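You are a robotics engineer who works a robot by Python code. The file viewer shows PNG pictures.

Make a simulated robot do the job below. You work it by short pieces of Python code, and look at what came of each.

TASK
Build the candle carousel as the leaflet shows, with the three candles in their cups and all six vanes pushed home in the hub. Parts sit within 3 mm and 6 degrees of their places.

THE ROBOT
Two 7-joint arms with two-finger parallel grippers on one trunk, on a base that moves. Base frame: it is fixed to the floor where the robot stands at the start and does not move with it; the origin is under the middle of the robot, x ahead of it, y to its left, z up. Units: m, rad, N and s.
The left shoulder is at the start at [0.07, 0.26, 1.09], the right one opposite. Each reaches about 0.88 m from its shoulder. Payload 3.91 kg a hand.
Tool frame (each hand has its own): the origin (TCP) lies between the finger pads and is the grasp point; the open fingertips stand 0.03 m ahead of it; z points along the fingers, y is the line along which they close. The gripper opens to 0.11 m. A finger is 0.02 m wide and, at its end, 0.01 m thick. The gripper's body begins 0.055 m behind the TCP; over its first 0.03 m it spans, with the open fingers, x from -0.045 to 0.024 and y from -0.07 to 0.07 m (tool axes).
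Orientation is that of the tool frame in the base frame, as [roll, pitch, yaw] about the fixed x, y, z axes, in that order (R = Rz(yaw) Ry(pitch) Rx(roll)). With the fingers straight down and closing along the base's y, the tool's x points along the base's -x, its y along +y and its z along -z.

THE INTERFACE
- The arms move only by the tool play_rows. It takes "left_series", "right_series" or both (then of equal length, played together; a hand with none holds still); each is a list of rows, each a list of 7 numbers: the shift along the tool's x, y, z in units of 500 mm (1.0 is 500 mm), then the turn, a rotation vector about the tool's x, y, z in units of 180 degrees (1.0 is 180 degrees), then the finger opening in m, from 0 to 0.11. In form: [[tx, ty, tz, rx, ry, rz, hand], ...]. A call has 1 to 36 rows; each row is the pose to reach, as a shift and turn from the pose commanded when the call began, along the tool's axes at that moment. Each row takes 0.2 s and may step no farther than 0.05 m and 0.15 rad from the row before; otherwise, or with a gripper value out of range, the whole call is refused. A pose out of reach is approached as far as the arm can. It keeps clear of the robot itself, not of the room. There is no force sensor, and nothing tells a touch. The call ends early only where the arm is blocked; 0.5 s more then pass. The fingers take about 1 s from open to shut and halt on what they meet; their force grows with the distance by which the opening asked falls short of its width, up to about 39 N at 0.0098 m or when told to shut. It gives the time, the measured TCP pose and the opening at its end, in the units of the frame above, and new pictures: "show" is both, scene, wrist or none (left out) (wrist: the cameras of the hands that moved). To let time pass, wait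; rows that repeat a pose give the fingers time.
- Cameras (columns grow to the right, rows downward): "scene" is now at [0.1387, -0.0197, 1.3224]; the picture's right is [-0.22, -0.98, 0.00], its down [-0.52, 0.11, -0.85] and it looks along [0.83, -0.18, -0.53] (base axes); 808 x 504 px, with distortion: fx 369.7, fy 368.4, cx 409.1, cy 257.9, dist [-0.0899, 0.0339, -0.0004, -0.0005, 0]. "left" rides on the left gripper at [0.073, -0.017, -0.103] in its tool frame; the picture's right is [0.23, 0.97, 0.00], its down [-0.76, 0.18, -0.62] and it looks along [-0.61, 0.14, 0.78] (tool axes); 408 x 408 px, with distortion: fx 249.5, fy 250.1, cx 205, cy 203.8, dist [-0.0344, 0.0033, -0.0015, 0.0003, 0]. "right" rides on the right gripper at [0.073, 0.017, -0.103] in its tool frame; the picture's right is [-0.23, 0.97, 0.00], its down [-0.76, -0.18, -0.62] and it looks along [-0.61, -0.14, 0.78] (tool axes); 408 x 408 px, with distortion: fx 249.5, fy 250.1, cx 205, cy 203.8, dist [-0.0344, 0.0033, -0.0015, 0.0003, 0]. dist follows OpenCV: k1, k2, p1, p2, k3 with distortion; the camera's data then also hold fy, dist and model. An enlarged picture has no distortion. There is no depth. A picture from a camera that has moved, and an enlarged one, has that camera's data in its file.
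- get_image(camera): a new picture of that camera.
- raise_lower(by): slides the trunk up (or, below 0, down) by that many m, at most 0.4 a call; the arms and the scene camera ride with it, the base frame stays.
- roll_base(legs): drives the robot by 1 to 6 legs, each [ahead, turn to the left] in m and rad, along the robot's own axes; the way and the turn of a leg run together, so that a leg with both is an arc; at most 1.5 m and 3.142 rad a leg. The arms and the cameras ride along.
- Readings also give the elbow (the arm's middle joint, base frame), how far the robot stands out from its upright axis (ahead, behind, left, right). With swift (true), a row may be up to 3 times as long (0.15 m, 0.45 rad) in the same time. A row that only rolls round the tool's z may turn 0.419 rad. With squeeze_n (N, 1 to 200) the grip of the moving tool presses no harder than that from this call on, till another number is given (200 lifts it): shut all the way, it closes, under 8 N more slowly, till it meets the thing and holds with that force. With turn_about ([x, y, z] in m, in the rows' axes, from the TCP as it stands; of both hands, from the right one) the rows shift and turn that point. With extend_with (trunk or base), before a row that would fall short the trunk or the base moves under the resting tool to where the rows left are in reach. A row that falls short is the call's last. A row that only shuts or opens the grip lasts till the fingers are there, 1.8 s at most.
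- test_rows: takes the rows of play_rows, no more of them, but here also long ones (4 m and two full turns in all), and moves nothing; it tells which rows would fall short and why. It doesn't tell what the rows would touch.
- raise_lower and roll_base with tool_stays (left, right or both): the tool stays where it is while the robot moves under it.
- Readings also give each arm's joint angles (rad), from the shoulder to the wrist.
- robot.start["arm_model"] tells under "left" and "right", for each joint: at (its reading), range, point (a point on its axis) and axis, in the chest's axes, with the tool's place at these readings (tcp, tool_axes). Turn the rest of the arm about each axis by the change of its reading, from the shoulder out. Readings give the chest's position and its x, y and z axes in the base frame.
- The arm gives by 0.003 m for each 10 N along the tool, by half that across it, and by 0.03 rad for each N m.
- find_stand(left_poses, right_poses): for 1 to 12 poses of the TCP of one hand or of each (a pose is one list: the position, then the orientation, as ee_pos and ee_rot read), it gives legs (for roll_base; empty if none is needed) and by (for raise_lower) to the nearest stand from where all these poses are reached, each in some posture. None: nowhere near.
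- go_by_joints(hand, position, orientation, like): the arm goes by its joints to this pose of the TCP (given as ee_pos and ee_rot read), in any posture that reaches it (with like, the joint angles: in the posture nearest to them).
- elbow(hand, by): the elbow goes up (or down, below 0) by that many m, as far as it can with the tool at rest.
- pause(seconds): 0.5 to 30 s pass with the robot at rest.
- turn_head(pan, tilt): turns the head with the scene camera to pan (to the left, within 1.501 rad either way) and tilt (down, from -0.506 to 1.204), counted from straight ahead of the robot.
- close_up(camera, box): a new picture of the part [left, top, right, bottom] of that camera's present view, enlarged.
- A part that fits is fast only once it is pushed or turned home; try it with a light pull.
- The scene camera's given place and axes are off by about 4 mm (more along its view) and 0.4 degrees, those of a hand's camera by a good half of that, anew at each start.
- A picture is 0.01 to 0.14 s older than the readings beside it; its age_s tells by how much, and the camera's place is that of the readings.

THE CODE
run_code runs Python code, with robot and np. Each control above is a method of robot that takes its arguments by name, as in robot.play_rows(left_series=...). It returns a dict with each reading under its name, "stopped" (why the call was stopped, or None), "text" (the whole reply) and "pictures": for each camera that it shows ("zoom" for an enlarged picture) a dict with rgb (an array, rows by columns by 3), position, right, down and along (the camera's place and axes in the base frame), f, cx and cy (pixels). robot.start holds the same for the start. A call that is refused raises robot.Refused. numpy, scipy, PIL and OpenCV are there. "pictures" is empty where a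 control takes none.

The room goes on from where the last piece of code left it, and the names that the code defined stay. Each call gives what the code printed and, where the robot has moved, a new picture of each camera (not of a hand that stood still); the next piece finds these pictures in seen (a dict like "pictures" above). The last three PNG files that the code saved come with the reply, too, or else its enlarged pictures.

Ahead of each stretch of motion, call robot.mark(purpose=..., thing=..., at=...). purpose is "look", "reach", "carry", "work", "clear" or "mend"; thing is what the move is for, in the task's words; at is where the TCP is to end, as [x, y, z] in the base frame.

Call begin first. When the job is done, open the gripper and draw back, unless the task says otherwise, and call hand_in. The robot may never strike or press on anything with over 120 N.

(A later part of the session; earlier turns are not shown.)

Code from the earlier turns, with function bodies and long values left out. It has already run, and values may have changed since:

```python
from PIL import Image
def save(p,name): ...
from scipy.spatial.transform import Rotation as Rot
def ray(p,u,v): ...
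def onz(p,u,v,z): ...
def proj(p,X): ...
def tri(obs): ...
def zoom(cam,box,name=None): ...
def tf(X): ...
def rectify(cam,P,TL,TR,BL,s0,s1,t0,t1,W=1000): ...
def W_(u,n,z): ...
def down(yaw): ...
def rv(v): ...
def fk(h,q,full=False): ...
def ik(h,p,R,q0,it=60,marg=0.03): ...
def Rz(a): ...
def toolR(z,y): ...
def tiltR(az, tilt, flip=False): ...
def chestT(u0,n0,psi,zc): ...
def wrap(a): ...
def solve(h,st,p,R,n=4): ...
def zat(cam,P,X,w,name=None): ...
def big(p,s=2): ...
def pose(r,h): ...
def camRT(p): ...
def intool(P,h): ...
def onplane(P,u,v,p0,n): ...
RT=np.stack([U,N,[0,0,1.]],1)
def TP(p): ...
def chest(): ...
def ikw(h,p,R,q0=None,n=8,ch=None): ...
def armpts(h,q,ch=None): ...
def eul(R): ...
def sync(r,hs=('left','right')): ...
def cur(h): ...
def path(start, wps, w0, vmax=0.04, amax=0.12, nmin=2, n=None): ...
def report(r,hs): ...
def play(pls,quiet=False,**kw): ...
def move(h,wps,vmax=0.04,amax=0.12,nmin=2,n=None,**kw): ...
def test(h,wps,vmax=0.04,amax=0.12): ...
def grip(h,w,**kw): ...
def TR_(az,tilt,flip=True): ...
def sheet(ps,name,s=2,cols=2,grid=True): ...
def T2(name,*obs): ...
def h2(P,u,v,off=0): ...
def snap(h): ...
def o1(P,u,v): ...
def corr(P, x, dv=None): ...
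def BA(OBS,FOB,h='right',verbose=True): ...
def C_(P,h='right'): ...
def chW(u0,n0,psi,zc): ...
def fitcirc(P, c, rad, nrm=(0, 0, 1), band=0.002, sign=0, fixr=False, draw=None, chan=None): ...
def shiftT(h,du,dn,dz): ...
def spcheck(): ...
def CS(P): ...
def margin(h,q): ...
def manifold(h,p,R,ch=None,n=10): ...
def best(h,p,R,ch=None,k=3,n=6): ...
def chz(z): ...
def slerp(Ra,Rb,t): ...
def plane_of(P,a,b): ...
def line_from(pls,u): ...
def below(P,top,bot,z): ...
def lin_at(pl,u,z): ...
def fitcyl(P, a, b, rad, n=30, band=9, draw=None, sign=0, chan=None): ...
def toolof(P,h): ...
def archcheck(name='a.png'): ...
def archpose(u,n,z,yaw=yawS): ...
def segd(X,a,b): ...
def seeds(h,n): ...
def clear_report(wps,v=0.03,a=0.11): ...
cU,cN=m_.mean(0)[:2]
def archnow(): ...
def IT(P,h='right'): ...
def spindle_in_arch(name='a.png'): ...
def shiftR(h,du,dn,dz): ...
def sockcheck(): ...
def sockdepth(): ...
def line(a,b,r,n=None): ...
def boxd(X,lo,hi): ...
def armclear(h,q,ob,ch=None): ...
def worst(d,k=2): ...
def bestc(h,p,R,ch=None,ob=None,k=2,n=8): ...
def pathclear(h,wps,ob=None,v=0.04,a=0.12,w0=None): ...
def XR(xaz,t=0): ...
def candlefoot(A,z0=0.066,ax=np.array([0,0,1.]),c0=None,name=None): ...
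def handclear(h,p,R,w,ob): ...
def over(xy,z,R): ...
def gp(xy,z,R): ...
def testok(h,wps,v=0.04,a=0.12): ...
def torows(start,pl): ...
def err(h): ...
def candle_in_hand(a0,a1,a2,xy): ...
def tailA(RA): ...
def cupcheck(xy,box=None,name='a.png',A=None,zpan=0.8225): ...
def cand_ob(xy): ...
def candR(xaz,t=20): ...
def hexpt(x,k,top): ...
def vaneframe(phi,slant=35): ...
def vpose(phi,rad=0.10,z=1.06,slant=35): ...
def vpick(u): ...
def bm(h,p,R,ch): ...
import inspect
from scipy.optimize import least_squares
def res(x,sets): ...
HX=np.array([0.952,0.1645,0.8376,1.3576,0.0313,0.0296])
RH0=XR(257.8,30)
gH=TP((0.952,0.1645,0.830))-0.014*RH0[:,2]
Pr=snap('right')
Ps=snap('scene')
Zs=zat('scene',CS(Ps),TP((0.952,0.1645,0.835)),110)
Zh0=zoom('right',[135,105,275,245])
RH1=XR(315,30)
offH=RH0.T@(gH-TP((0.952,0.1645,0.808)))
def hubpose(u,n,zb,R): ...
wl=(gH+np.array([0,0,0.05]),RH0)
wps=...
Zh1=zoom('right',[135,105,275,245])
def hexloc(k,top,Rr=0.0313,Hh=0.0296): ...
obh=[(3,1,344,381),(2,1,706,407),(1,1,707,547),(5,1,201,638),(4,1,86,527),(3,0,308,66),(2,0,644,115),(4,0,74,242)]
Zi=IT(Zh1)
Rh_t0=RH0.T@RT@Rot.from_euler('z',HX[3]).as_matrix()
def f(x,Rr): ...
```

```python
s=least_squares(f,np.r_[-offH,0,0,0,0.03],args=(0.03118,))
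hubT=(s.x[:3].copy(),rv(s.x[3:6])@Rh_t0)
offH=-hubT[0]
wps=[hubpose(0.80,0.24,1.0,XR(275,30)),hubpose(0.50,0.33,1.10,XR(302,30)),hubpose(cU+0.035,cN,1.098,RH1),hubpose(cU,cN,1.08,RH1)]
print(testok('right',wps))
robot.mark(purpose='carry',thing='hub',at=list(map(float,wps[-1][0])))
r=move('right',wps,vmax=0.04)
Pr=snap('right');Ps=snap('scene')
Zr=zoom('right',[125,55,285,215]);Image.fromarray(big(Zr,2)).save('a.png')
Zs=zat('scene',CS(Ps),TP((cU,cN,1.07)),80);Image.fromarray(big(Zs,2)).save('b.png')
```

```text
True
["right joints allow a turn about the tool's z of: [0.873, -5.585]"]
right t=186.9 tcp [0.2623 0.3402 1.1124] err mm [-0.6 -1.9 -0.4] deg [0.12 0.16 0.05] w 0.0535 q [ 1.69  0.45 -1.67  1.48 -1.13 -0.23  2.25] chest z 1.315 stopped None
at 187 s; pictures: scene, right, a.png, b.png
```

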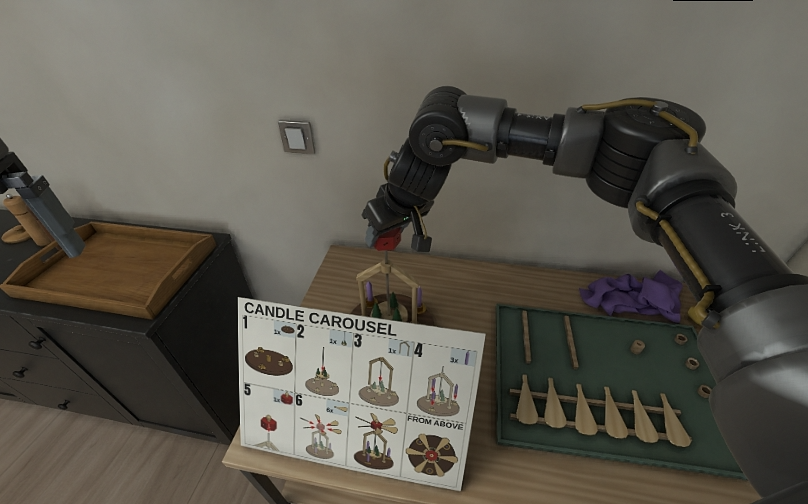

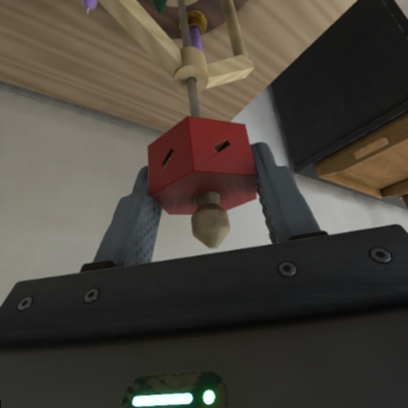

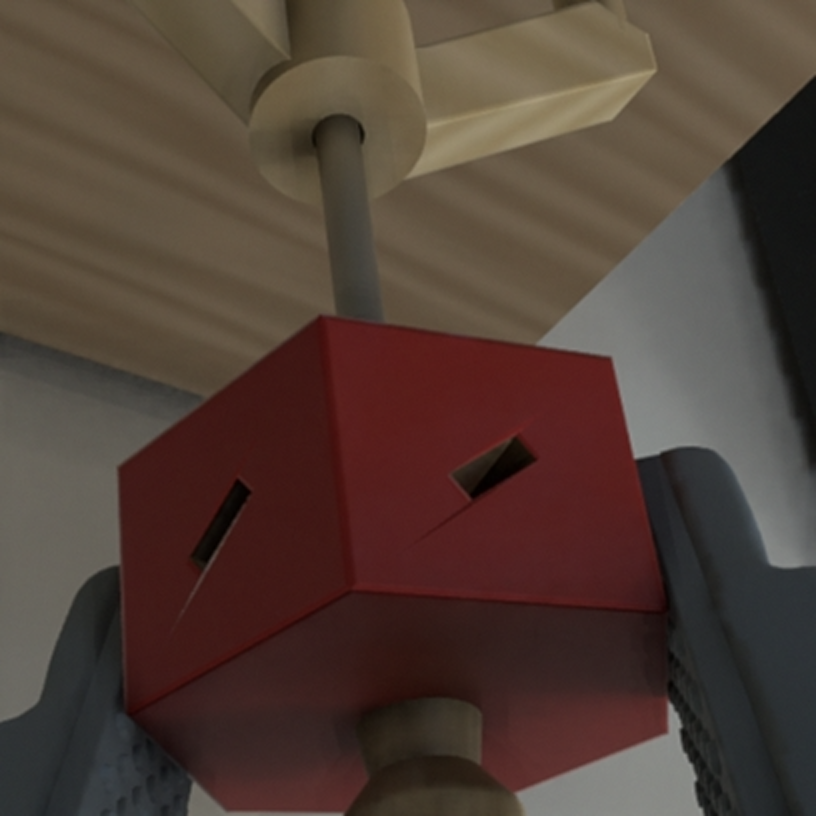

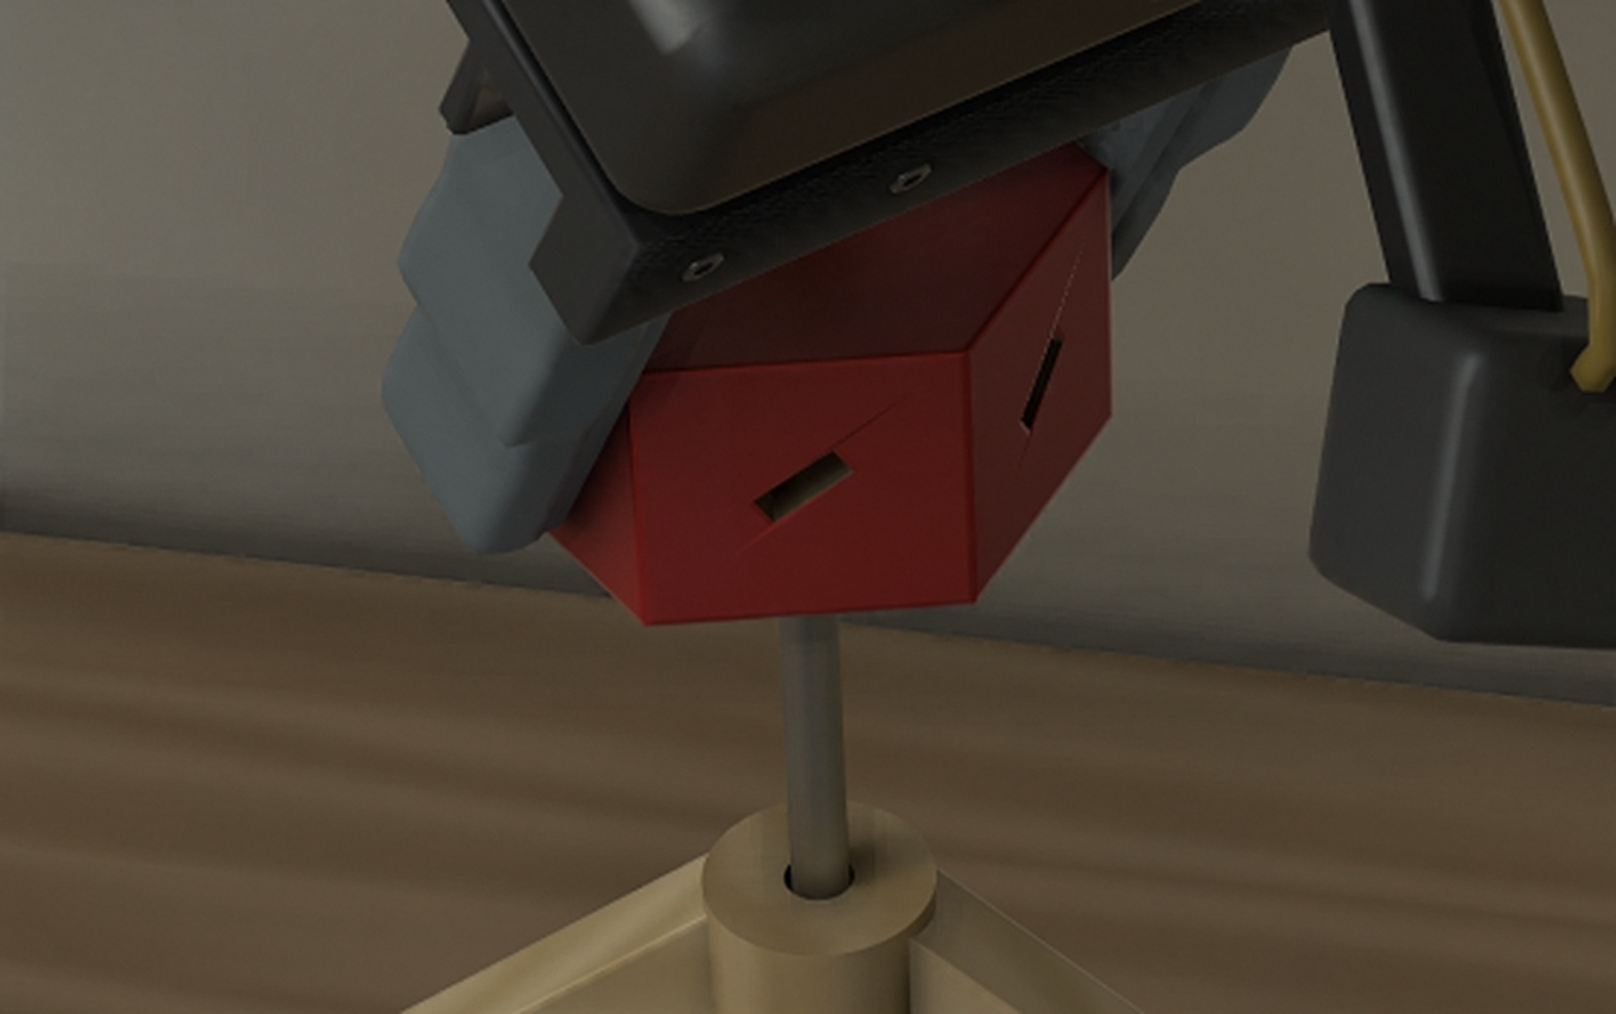

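```python
from scipy.ndimage import map_coordinates, gaussian_filter
def edgepts(P,a,b,hw=3.0,n=14,trim=0.12,sig=0.8):
    # a,b in picture pixels; returns subpixel points of the strongest colour step across the segment
    im=gaussian_filter(P['rgb'].astype(float),(sig,sig,0));a=np.array(a,float);b=np.array(b,float);d=(b-a)/np.linalg.norm(b-a);nn=np.array([-d[1],d[0]])
    ts=np.arange(-hw-1,hw+1.01,0.25);out=[];H,W=im.shape[:2];L=np.linalg.norm(b-a)*(1-2*trim)/n
    for s_ in np.linspace(trim,1-trim,n):
        c=a+(b-a)*s_
        if not(3<c[0]<W-4 and 3<c[1]<H-4): continue
        prof=0
        for o in np.linspace(-L/2,L/2,5):
            pts=c+o*d+ts[:,None]*nn
            prof=prof+np.stack([map_coordinates(im[...,k],[pts[:,1],pts[:,0]],order=1,mode='nearest') for k in range(3)],1)/5
        g=np.linalg.norm(prof[4:]-prof[:-4],axis=1);tt=ts[2:-2];i=g.argmax()
        if i<2 or i>len(g)-3: continue
        lo=i;hi=i
        while lo>0 and g[lo-1]>0.6*g[i]: lo-=1
        while hi<len(g)-1 and g[hi+1]>0.6*g[i]: hi+=1
        w=g[lo:hi+1]-0.6*g[i];out.append(c+nn*(tt[lo:hi+1]@w/w.sum()))
    return np.array(out).reshape(-1,2)
def q2(u,v,off=0): return np.array([(u-off)/2-.25,v/2-.25])
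def lined(P,A,B,pts):
    a,b=proj(P,np.array([A,B]));d=(b-a)/np.linalg.norm(b-a);return (pts-a)@np.array([-d[1],d[0]])
HR=0.03118;HH=0.030
def hl(k,t): return hexloc(k,t,HR,HH)
def fithub(P,pts,p0,R0,edges=None,show=None):
    f=lambda x:np.concatenate([proj(P,p0+x[:3]+rv(x[3:])@R0@hl(k,t))[0]-q2(u,v) for k,t,u,v in pts])
    x=least_squares(f,np.zeros(6)).x if pts else np.zeros(6)
    if pts: print(' corner res',np.round(f(x),1))
    if edges:
        W_=lambda x,kt:p0+x[:3]+rv(x[3:])@R0@hl(*kt)
        E=[]
        for e in edges:
            a,b=proj(P,np.array([W_(x,e[0]),W_(x,e[1])]))
            if len(e)>2: a,b=a+(b-a)*e[2],a+(b-a)*e[3]
            E.append(edgepts(P,a,b))
        g=lambda x:np.concatenate([lined(P,W_(x,e[0]),W_(x,e[1]),pp) for e,pp in zip(edges,E)])
        s=least_squares(g,x,loss='soft_l1',f_scale=0.3);x=s.x;print(' edge rms',np.round([np.sqrt(np.mean(lined(P,W_(x,e[0]),W_(x,e[1]),pp)**2)) for e,pp in zip(edges,E)],2))
    return p0+x[:3],rv(x[3:])@R0
def axplane(P,L,R_):
    # plane through the camera and the rod's axis, and the rod's angular width
    ns=[]
    for seg in (L,R_):
        pts=edgepts(P,q2(*seg[0]),q2(*seg[1]),trim=0.03);D=np.array([ray(P,*p)[1] for p in pts]);nv=np.linalg.svd(D)[2][-1];ns.append((nv,D.mean(0)))
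    n0,n1=ns[0][0],ns[1][0]
    if n0@n1<0:n1=-n1
    nn=n0+n1;return np.array(P['position']),nn/np.linalg.norm(nn)
pt,Rt=cur('right');hp0=pt+Rt@hubT[0];hR0=Rt@hubT[1]
Zrc=C_(Zr);Zsc=CS(Zs)
hr=fithub(Zrc,[(3,1,353,590),(2,1,667,611),(1,1,667,733),(5,1,228,810),(4,1,129,714),(3,0,322,316),(2,0,611,357),(4,0,118,468)],hp0,hR0)
hs=fithub(Zsc,[(3,1,968,351),(4,1,1108,168),(2,0,645,625),(3,0,975,601),(4,0,1111,414)],hp0,hR0)
print(tf(hp0),tf(hr[0]),tf(hs[0]),RT.T@hr[1][:,2],RT.T@hs[1][:,2])
def inhub(pl,h): return h[1].T@(pl[0]-h[0]),h[1].T@pl[1]
p1=inhub(axplane(Zrc,((317,155),(335,310)),((364,155),(381,312))),hr)
p2=inhub(axplane(Zsc,((779,630),(790,860)),((839,630),(849,860))),hs)
for z in (-0.04,-0.025,-0.015):
    A=np.array([p1[1][:2],p2[1][:2]]);b=np.array([p1[1]@p1[0]-p1[1][2]*z,p2[1]@p2[0]-p2[1][2]*z]);xy=np.linalg.solve(A,b)
    print(z,'spindle rel hub axis, table mm',np.round(RT.T@hr[1]@np.r_[xy,0]*1e3,2), 'plane dists',np.round(b*1e3,2))
print(RT.T@hr[1]@p1[1],RT.T@hr[1]@p2[1])
```

```text
corner res [ 0.1 -0.1 -0.1  0.2 -0.1 -0.5  0.1  0.5 -0.2  0.6 -0.3 -0.3 -0.1  0.4  0.7 -0.7]
 corner res [-0.1  0.2 -0.1 -0.5  0.3 -0.3 -0.1  0.3 -0.1  0.3]
[0.2566 0.3459 1.0796] [0.2585 0.347  1.077 ] [0.2568 0.3472 1.0799] [-0.0009 -0.0038  1.    ] [ 0.0037 -0.0046  1.    ]
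-0.04 spindle rel hub axis, table mm [0.66 0.23 0.  ] plane dists [-0.66  0.69]
-0.025 spindle rel hub axis, table mm [0.66 0.38 0.  ] plane dists [-0.76  0.73]
-0.015 spindle rel hub axis, table mm [0.66 0.48 0.  ] plane dists [-0.82  0.75]
[-0.8028 -0.5962  0.0031] [ 0.976   0.2179 -0.0006]
at 187 s; pictures: none, as the robot has not moved
```

```python
def rodedges(P,z0,z1,c=None,rr=0.003,hw=4):
    # edges of the spindle between two heights, from its expected place
    c=c if c is not None else (cU,cN)
    out=[]
    for sg in (-1,1):
        seg=[]
        for z in (z0,z1):
            X=TP((c[0],c[1],z));v=np.cross(X-P['position'],[0,0,1.]);v/=np.linalg.norm(v);seg.append(proj(P,X+sg*rr*v)[0])
        out.append(seg)
    return out
EDr=[((3,0),(2,0)),((3,0),(4,0)),((4,0),(4,1),0,0.35),((2,0),(2,1),0,0.35),((3,1),(2,1)),((3,1),(4,1)),((3,0),(3,1))]
robot.mark(purpose='carry',thing='hub',at=list(map(float,shiftT('right',0.0004,-0.0004,-0.035))))
r=move('right',[shiftR('right',0.0004,-0.0004,-0.011)],vmax=0.006)
Pr=snap('right');Ps=snap('scene')
Zr=zoom('right',[125,55,285,215]);Image.fromarray(big(Zr,2)).save('a.png')
Zs=zat('scene',CS(Ps),TP((cU,cN,1.06)),80);Image.fromarray(big(Zs,2)).save('b.png')
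```

```text
["right joints allow a turn about the tool's z of: [0.873, -5.585]"]
right t=187.9 tcp [0.2636 0.3413 1.1026] err mm [ 0.2 -0.3  0.8] deg [ 0.12  0.16 -0.07] w 0.0535 q [ 1.67  0.46 -1.67  1.49 -1.12 -0.24  2.24] chest z 1.315 stopped None
at 188 s; pictures: scene, right, a.png, b.png
```

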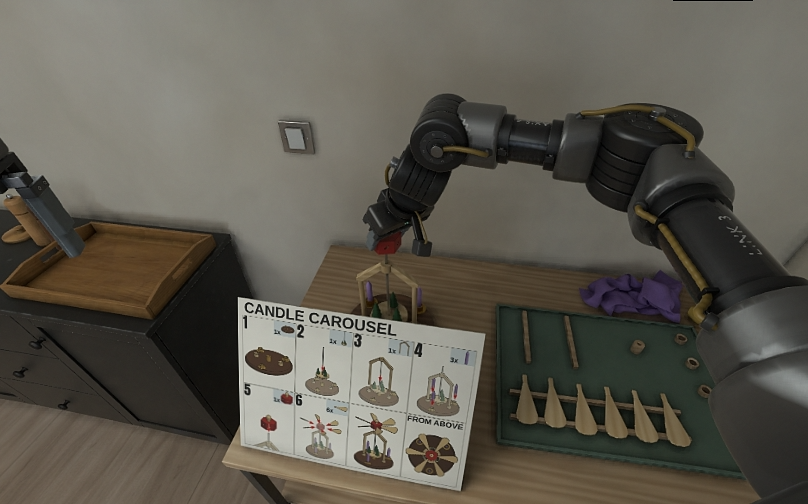

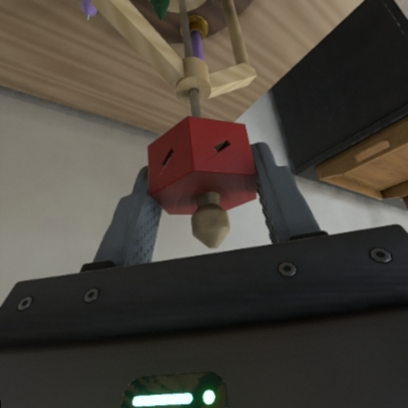

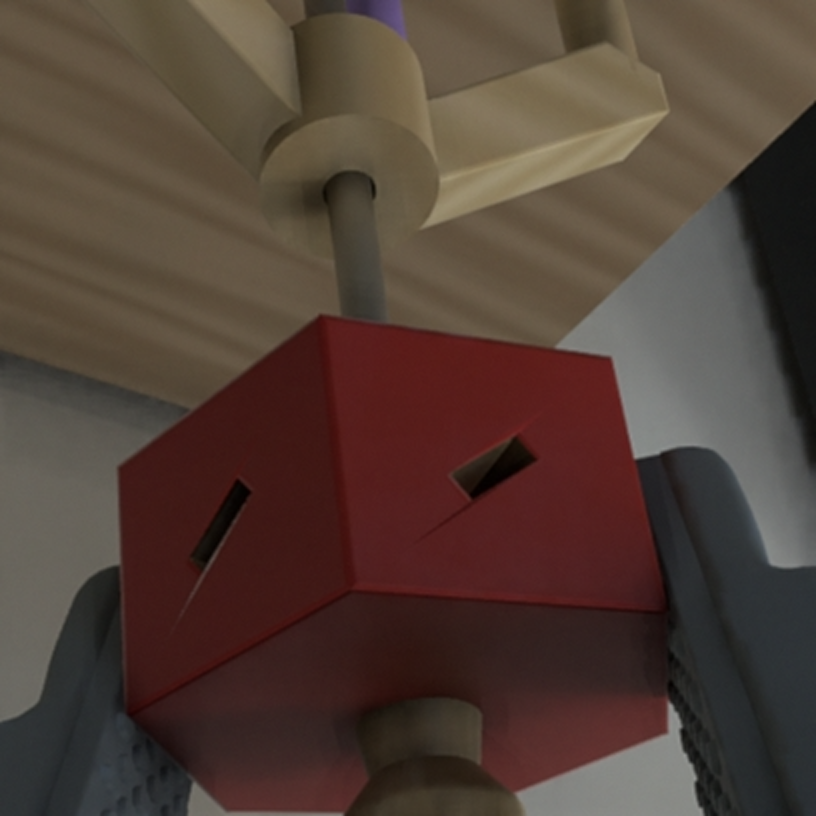

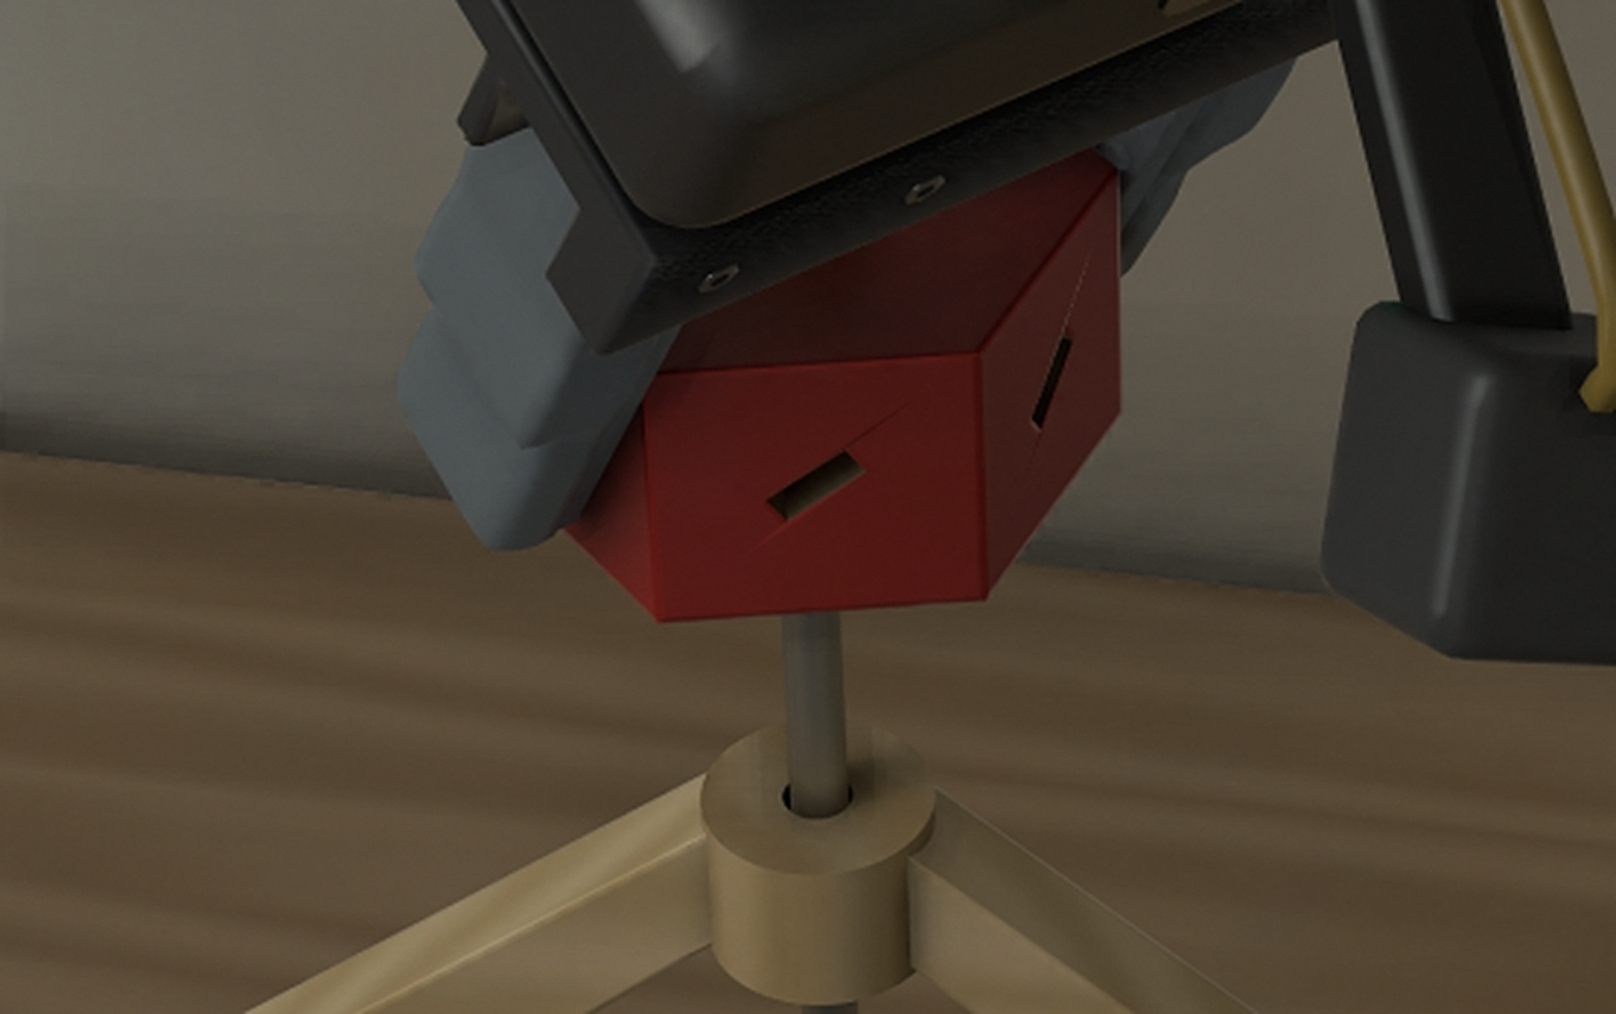

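```python
pt,Rt=cur('right');hp0=pt+Rt@hubT[0];hR0=Rt@hubT[1]
Zrc=C_(Zr);Zsc=CS(Zs)
hr=fithub(Zrc,[(3,1,353,590),(2,1,667,611),(1,1,667,733),(5,1,228,810),(4,1,129,714),(3,0,322,316),(2,0,611,357),(4,0,118,468)],hp0,hR0)
hs=fithub(Zsc,[(3,1,980,352),(4,1,1118,169),(2,0,659,622),(3,0,986,599),(4,0,1121,410)],hp0,hR0)
print(tf(hp0),tf(hr[0]),tf(hs[0]),RT.T@hr[1][:,2],RT.T@hs[1][:,2])
p1=inhub(axplane(Zrc,((328,210),(340,312)),((376,210),(386,314))),hr)
p2=inhub(axplane(Zsc,((781,620),(789,785)),((841,620),(848,785))),hs)
for z in (-0.03,-0.02,-0.005):
    A=np.array([p1[1][:2],p2[1][:2]]);b=np.array([p1[1]@p1[0]-p1[1][2]*z,p2[1]@p2[0]-p2[1][2]*z]);xy=np.linalg.solve(A,b)
    print(z,'spindle rel hub axis, table mm',np.round(RT.T@hr[1]@np.r_[xy,0]*1e3,2), 'plane dists',np.round(b*1e3,2))
print(RT.T@hr[1]@p1[1],RT.T@hr[1]@p2[1])
```

```text
corner res [ 0.1 -0.1 -0.1  0.2 -0.1 -0.5  0.1  0.5 -0.2  0.6 -0.3 -0.3 -0.1  0.4  0.7 -0.7]
 corner res [-0.2  0.5  0.1 -0.7  0.2 -0.2  0.  -0.1 -0.2  0.6]
[0.2579 0.3471 1.0698] [0.2592 0.348  1.0676] [0.2575 0.3471 1.0706] [-0.0004 -0.0029  1.    ] [ 0.0042 -0.0041  1.    ]
-0.03 spindle rel hub axis, table mm [-0.43  0.82  0.  ] plane dists [-0.15 -0.25]
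-0.02 spindle rel hub axis, table mm [-0.36  0.86  0.  ] plane dists [-0.23 -0.17]
-0.005 spindle rel hub axis, table mm [-0.24  0.91  0.  ] plane dists [-0.34 -0.05]
[-0.8026 -0.5966  0.0059] [ 0.9776  0.2102 -0.0069]
at 188 s; pictures: none, as the robot has not moved
```

```python
r=move('right',[shiftR('right',-0.0002,0.0006,-0.004),shiftR('right',-0.0002,0.0006,-0.011)],vmax=0.003)
Pr=snap('right');Ps=snap('scene')
Zr=zoom('right',[125,55,285,215]);Image.fromarray(big(Zr,2)).save('a.png')
Zs=zat('scene',CS(Ps),TP((cU,cN,1.06)),80);Image.fromarray(big(Zs,1.5)).save('b.png')
```

```text
["right joints allow a turn about the tool's z of: [0.873, -5.585]"]
right t=189.4 tcp [0.2652 0.3422 1.0913] err mm [ 2.1 -0.1  0.5] deg [-0.    0.04  0.05] w 0.0535 q [ 1.65  0.46 -1.67  1.48 -1.1  -0.26  2.23] chest z 1.315 stopped None
at 189 s; pictures: scene, right, a.png, b.png
```

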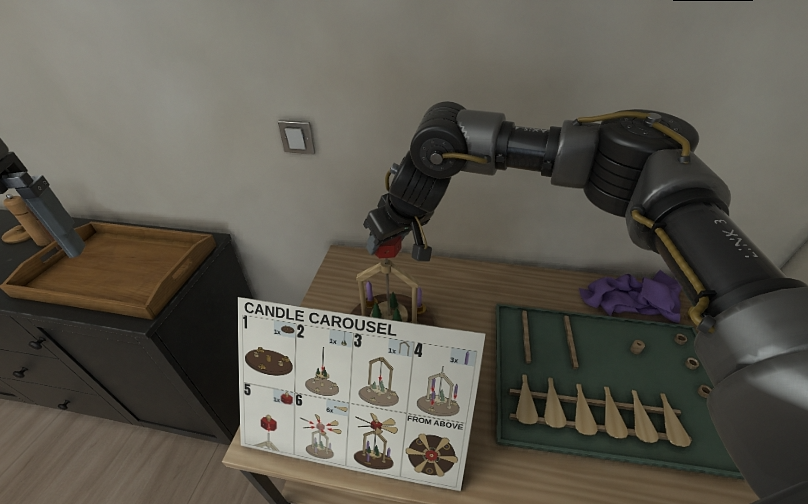

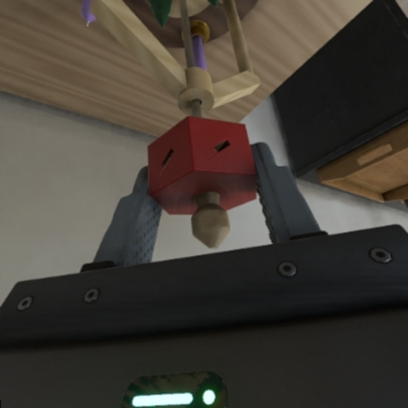

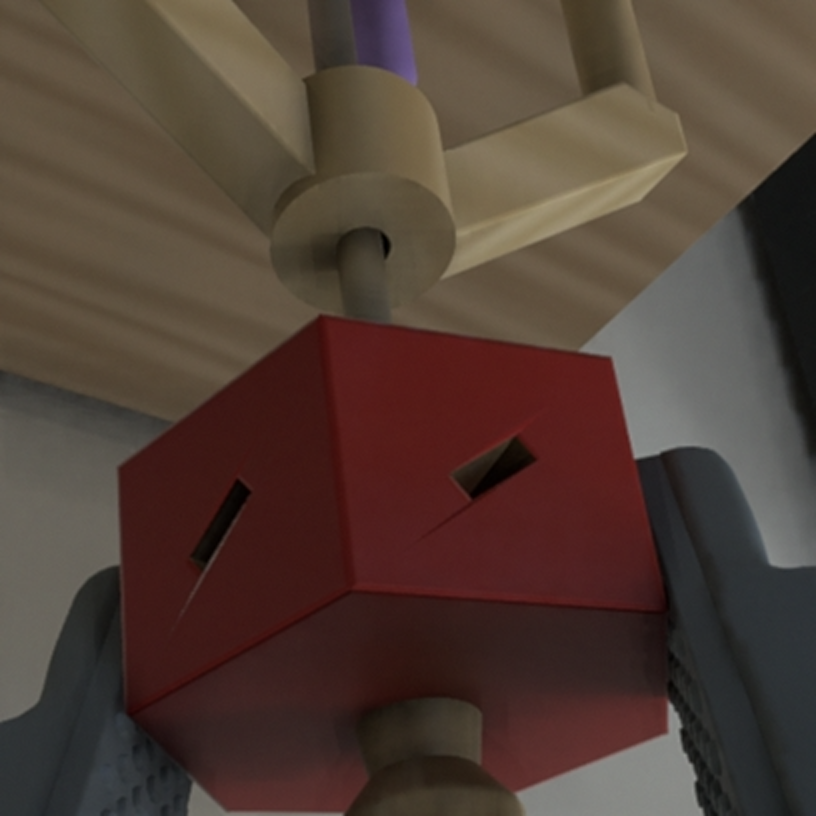

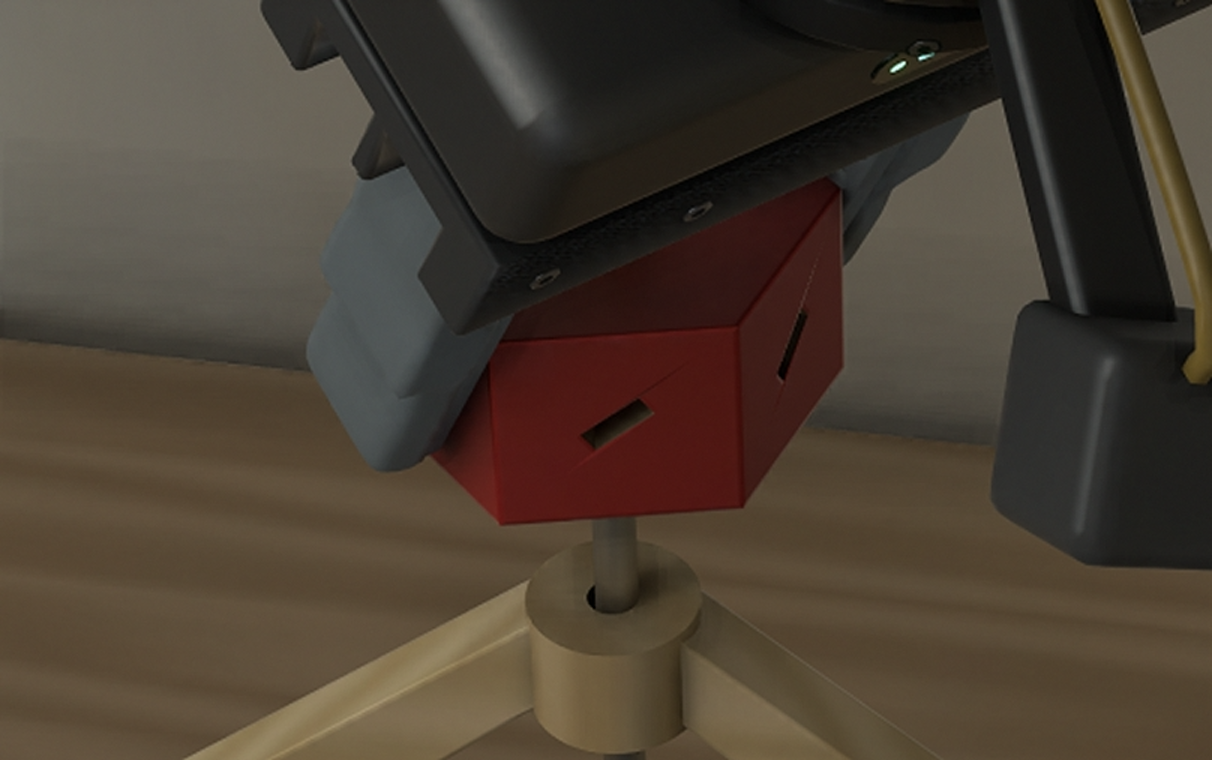

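```python
robot.mark(purpose='work',thing='hub',at=list(map(float,shiftT('right',-0.0008,0,-0.018))))
r=move('right',[shiftR('right',-0.0008,-0.0001,-0.006),shiftR('right',-0.0008,-0.0001,-0.014)],vmax=0.004)
Pr=snap('right');Ps=snap('scene')
Zr=zoom('right',[125,55,285,215]);Image.fromarray(big(Zr,2)).save('a.png')
Zs=zat('scene',CS(Ps),TP((cU,cN,1.04)),80);Image.fromarray(big(Zs,1.5)).save('b.png')
```

```text
["right joints allow a turn about the tool's z of: [0.873, -5.585]"]
right t=190.8 tcp [0.2632 0.3411 1.079 ] err mm [ 0.8 -1.1  2.2] deg [0.09 0.27 0.05] w 0.0535 q [ 1.62  0.45 -1.68  1.48 -1.08 -0.27  2.22] chest z 1.3151 stopped None
at 191 s; pictures: scene, right, a.png, b.png
```

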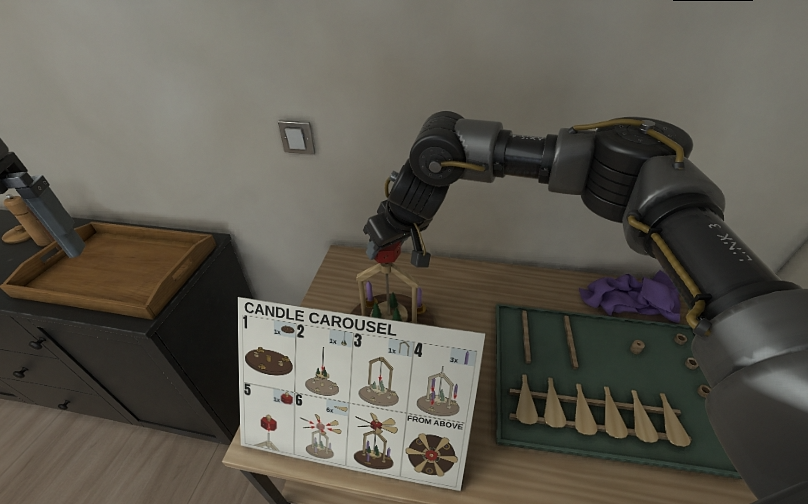

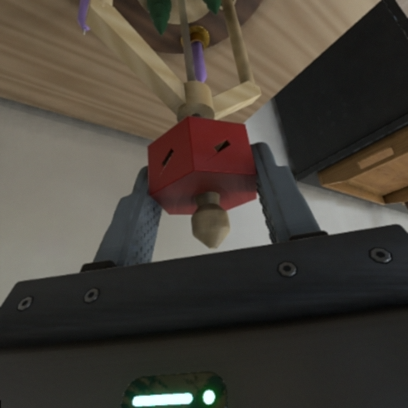

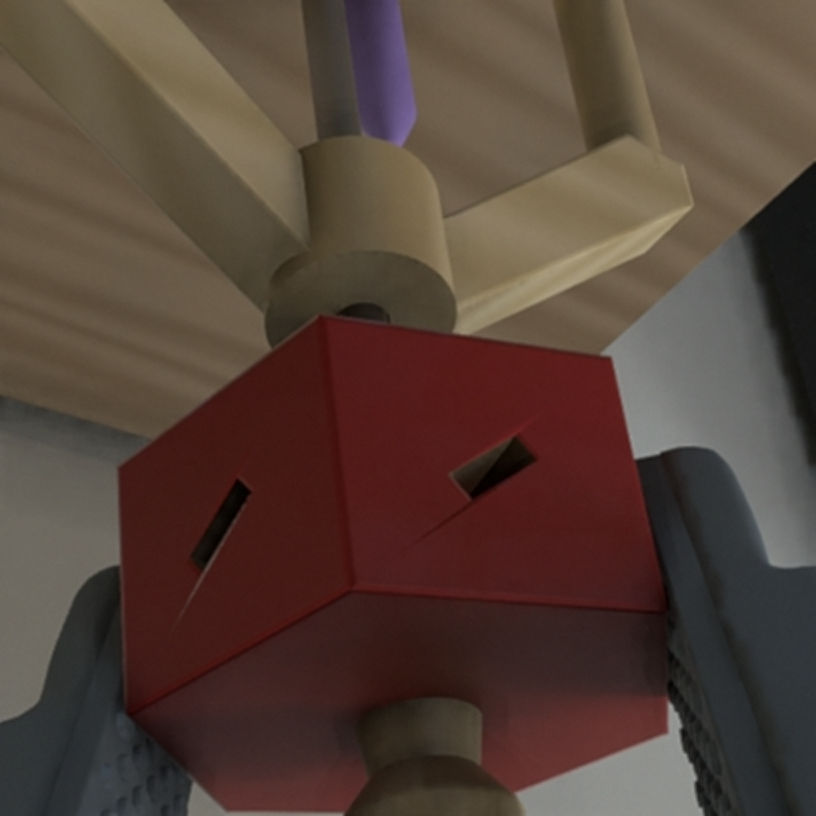

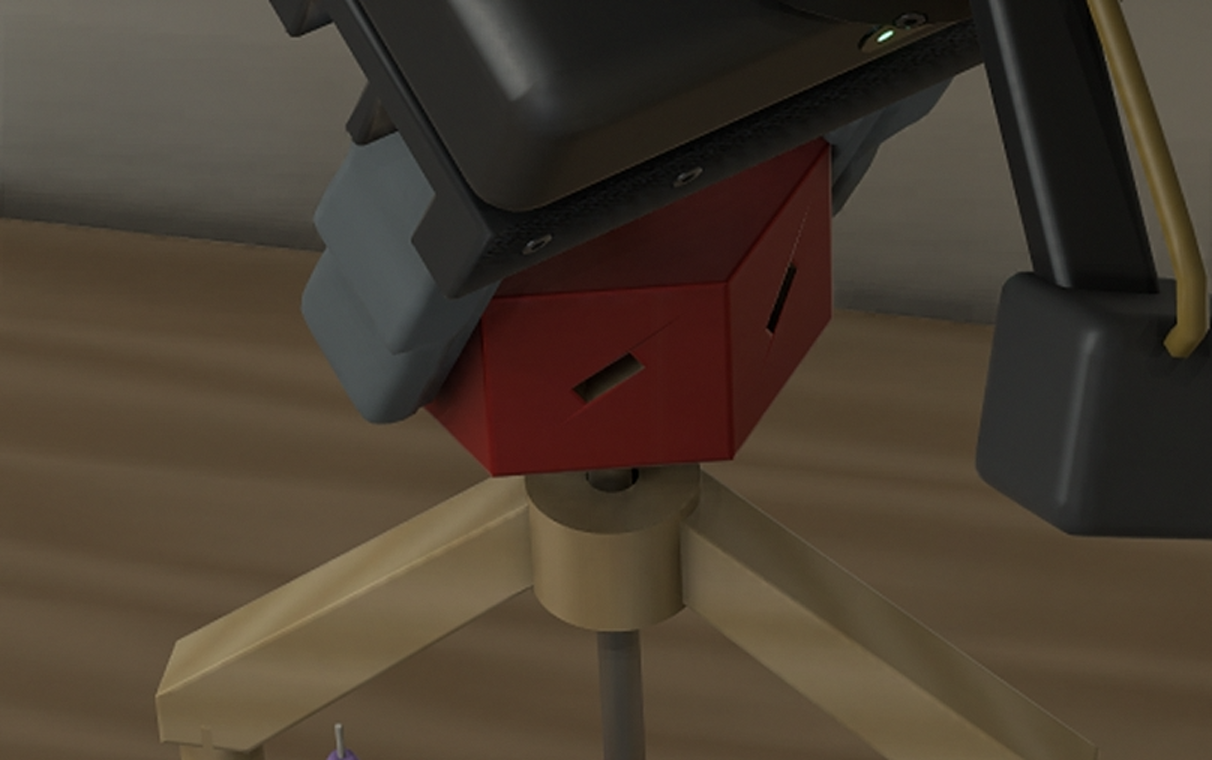

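```python
Za=Zs;Zra=Zr
r=move('right',[shiftR('right',0,0,-0.005)],n=3)
Pr=snap('right');Ps=snap('scene')
Zr=zoom('right',[125,55,285,215]);sheet([Zra,Zr],'a.png')
Zs=zat('scene',CS(Ps),TP((cU,cN,1.04)),80);Image.fromarray(big(Zs,1.5)).save('b.png')
```

```text
["right joints allow a turn about the tool's z of: [0.873, -5.585]"]
right t=191.4 tcp [0.2622 0.341  1.0805] err mm [-0.1 -1.2  8.7] deg [ 0.35  0.33 -0.04] w 0.0535 q [ 1.62  0.45 -1.68  1.48 -1.08 -0.28  2.22] chest z 1.3137 stopped None
at 191 s; pictures: scene, a.png, b.png
```

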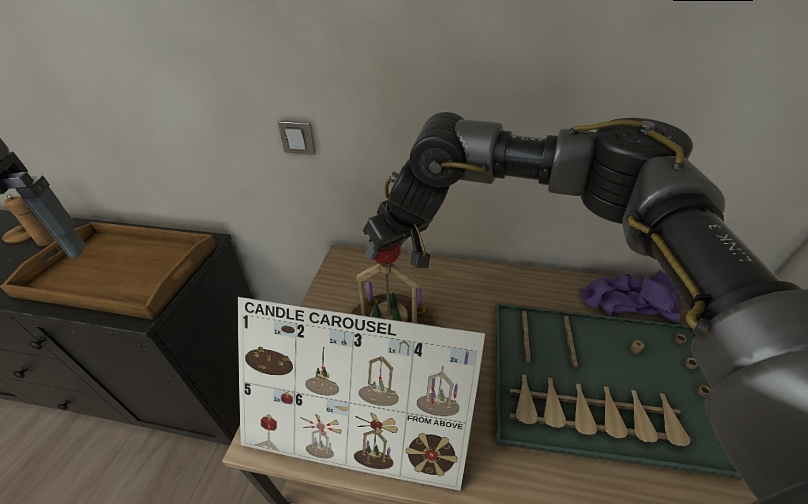

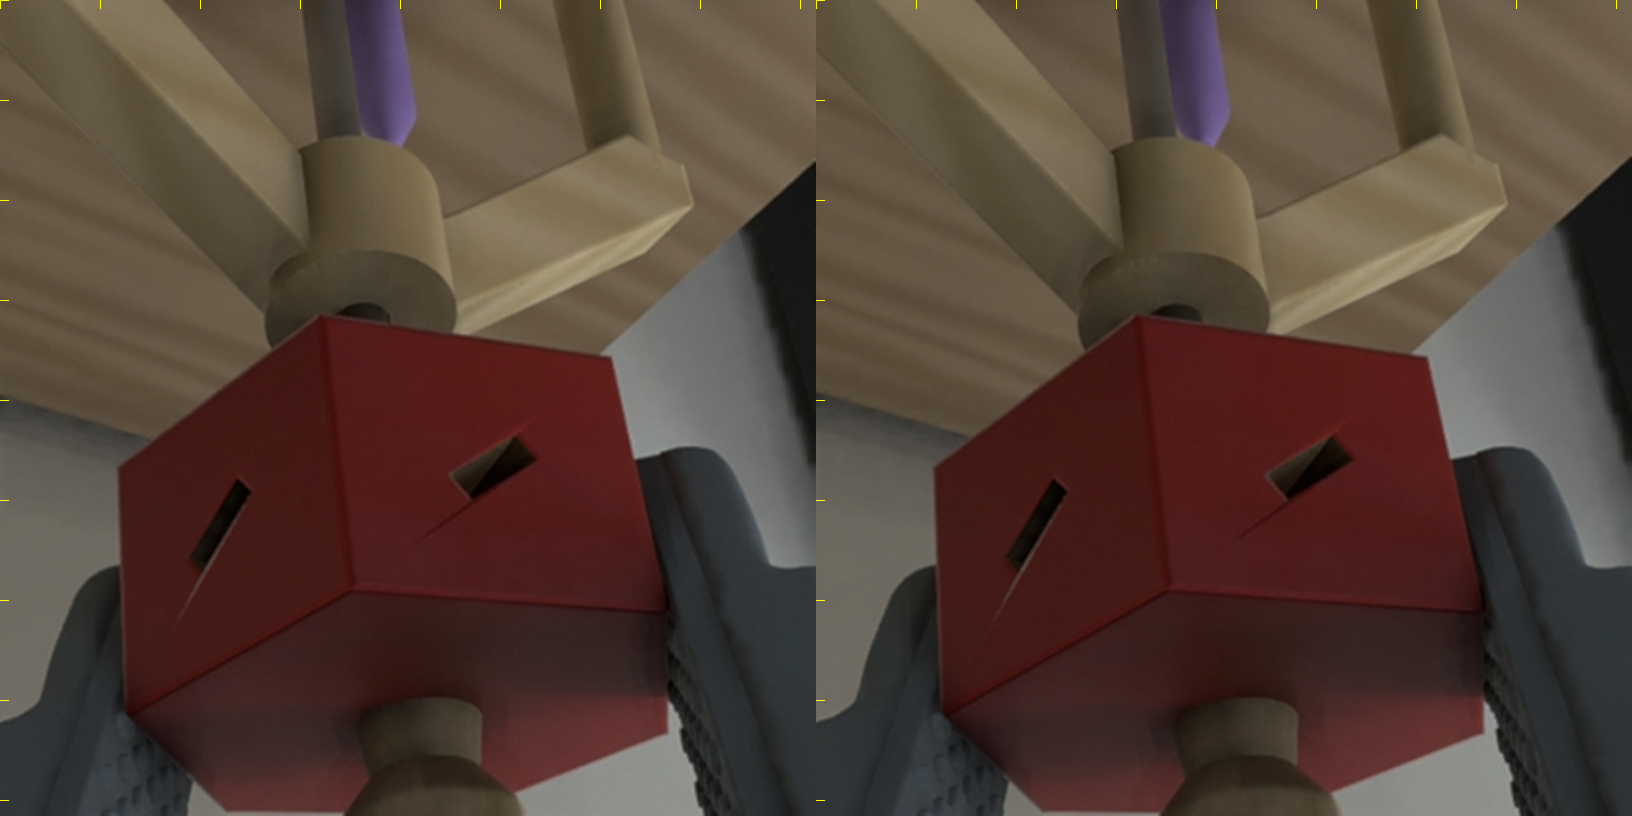

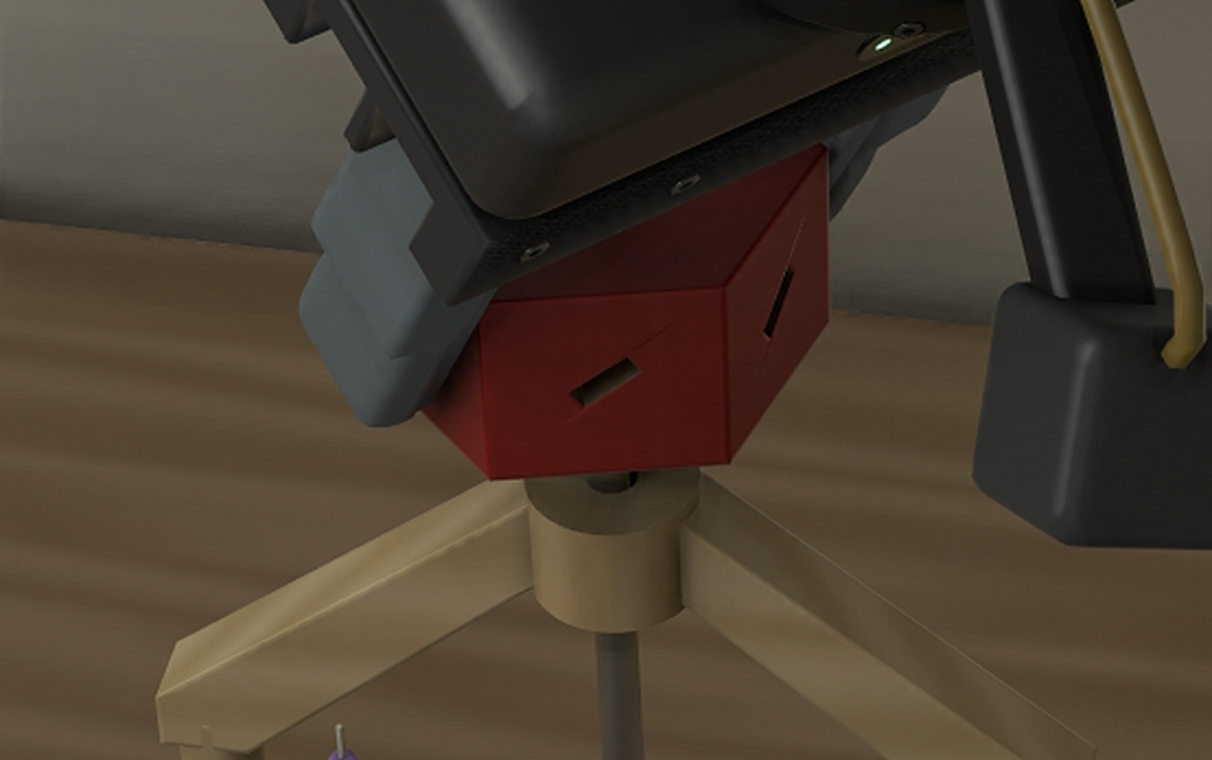

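```python
Zd0=zoom('right',[130,0,270,140]);Zs0=zat('scene',CS(Ps),TP((cU,cN,0.95)),130)
r=move('right',[shiftR('right',0.0003,0.0003,0.0115)],n=4)
Zd1=zoom('right',[130,0,270,140]);Zs1=zat('scene',CS(Ps),TP((cU,cN,0.95)),130)
sheet([Zd0,Zd1],'a.png');sheet([Zs0,Zs1],'b.png',s=1.5,cols=1)
```

```text
["right joints allow a turn about the tool's z of: [0.873, -5.585]"]
right t=192.7 tcp [0.2641 0.3408 1.0848] err mm [ 1.4 -1.6  1.5] deg [-0.04  0.07  0.07] w 0.0535 q [ 1.63  0.46 -1.67  1.48 -1.09 -0.27  2.22] chest z 1.3141 stopped None
at 193 s; pictures: scene, right, a.png, b.png
```

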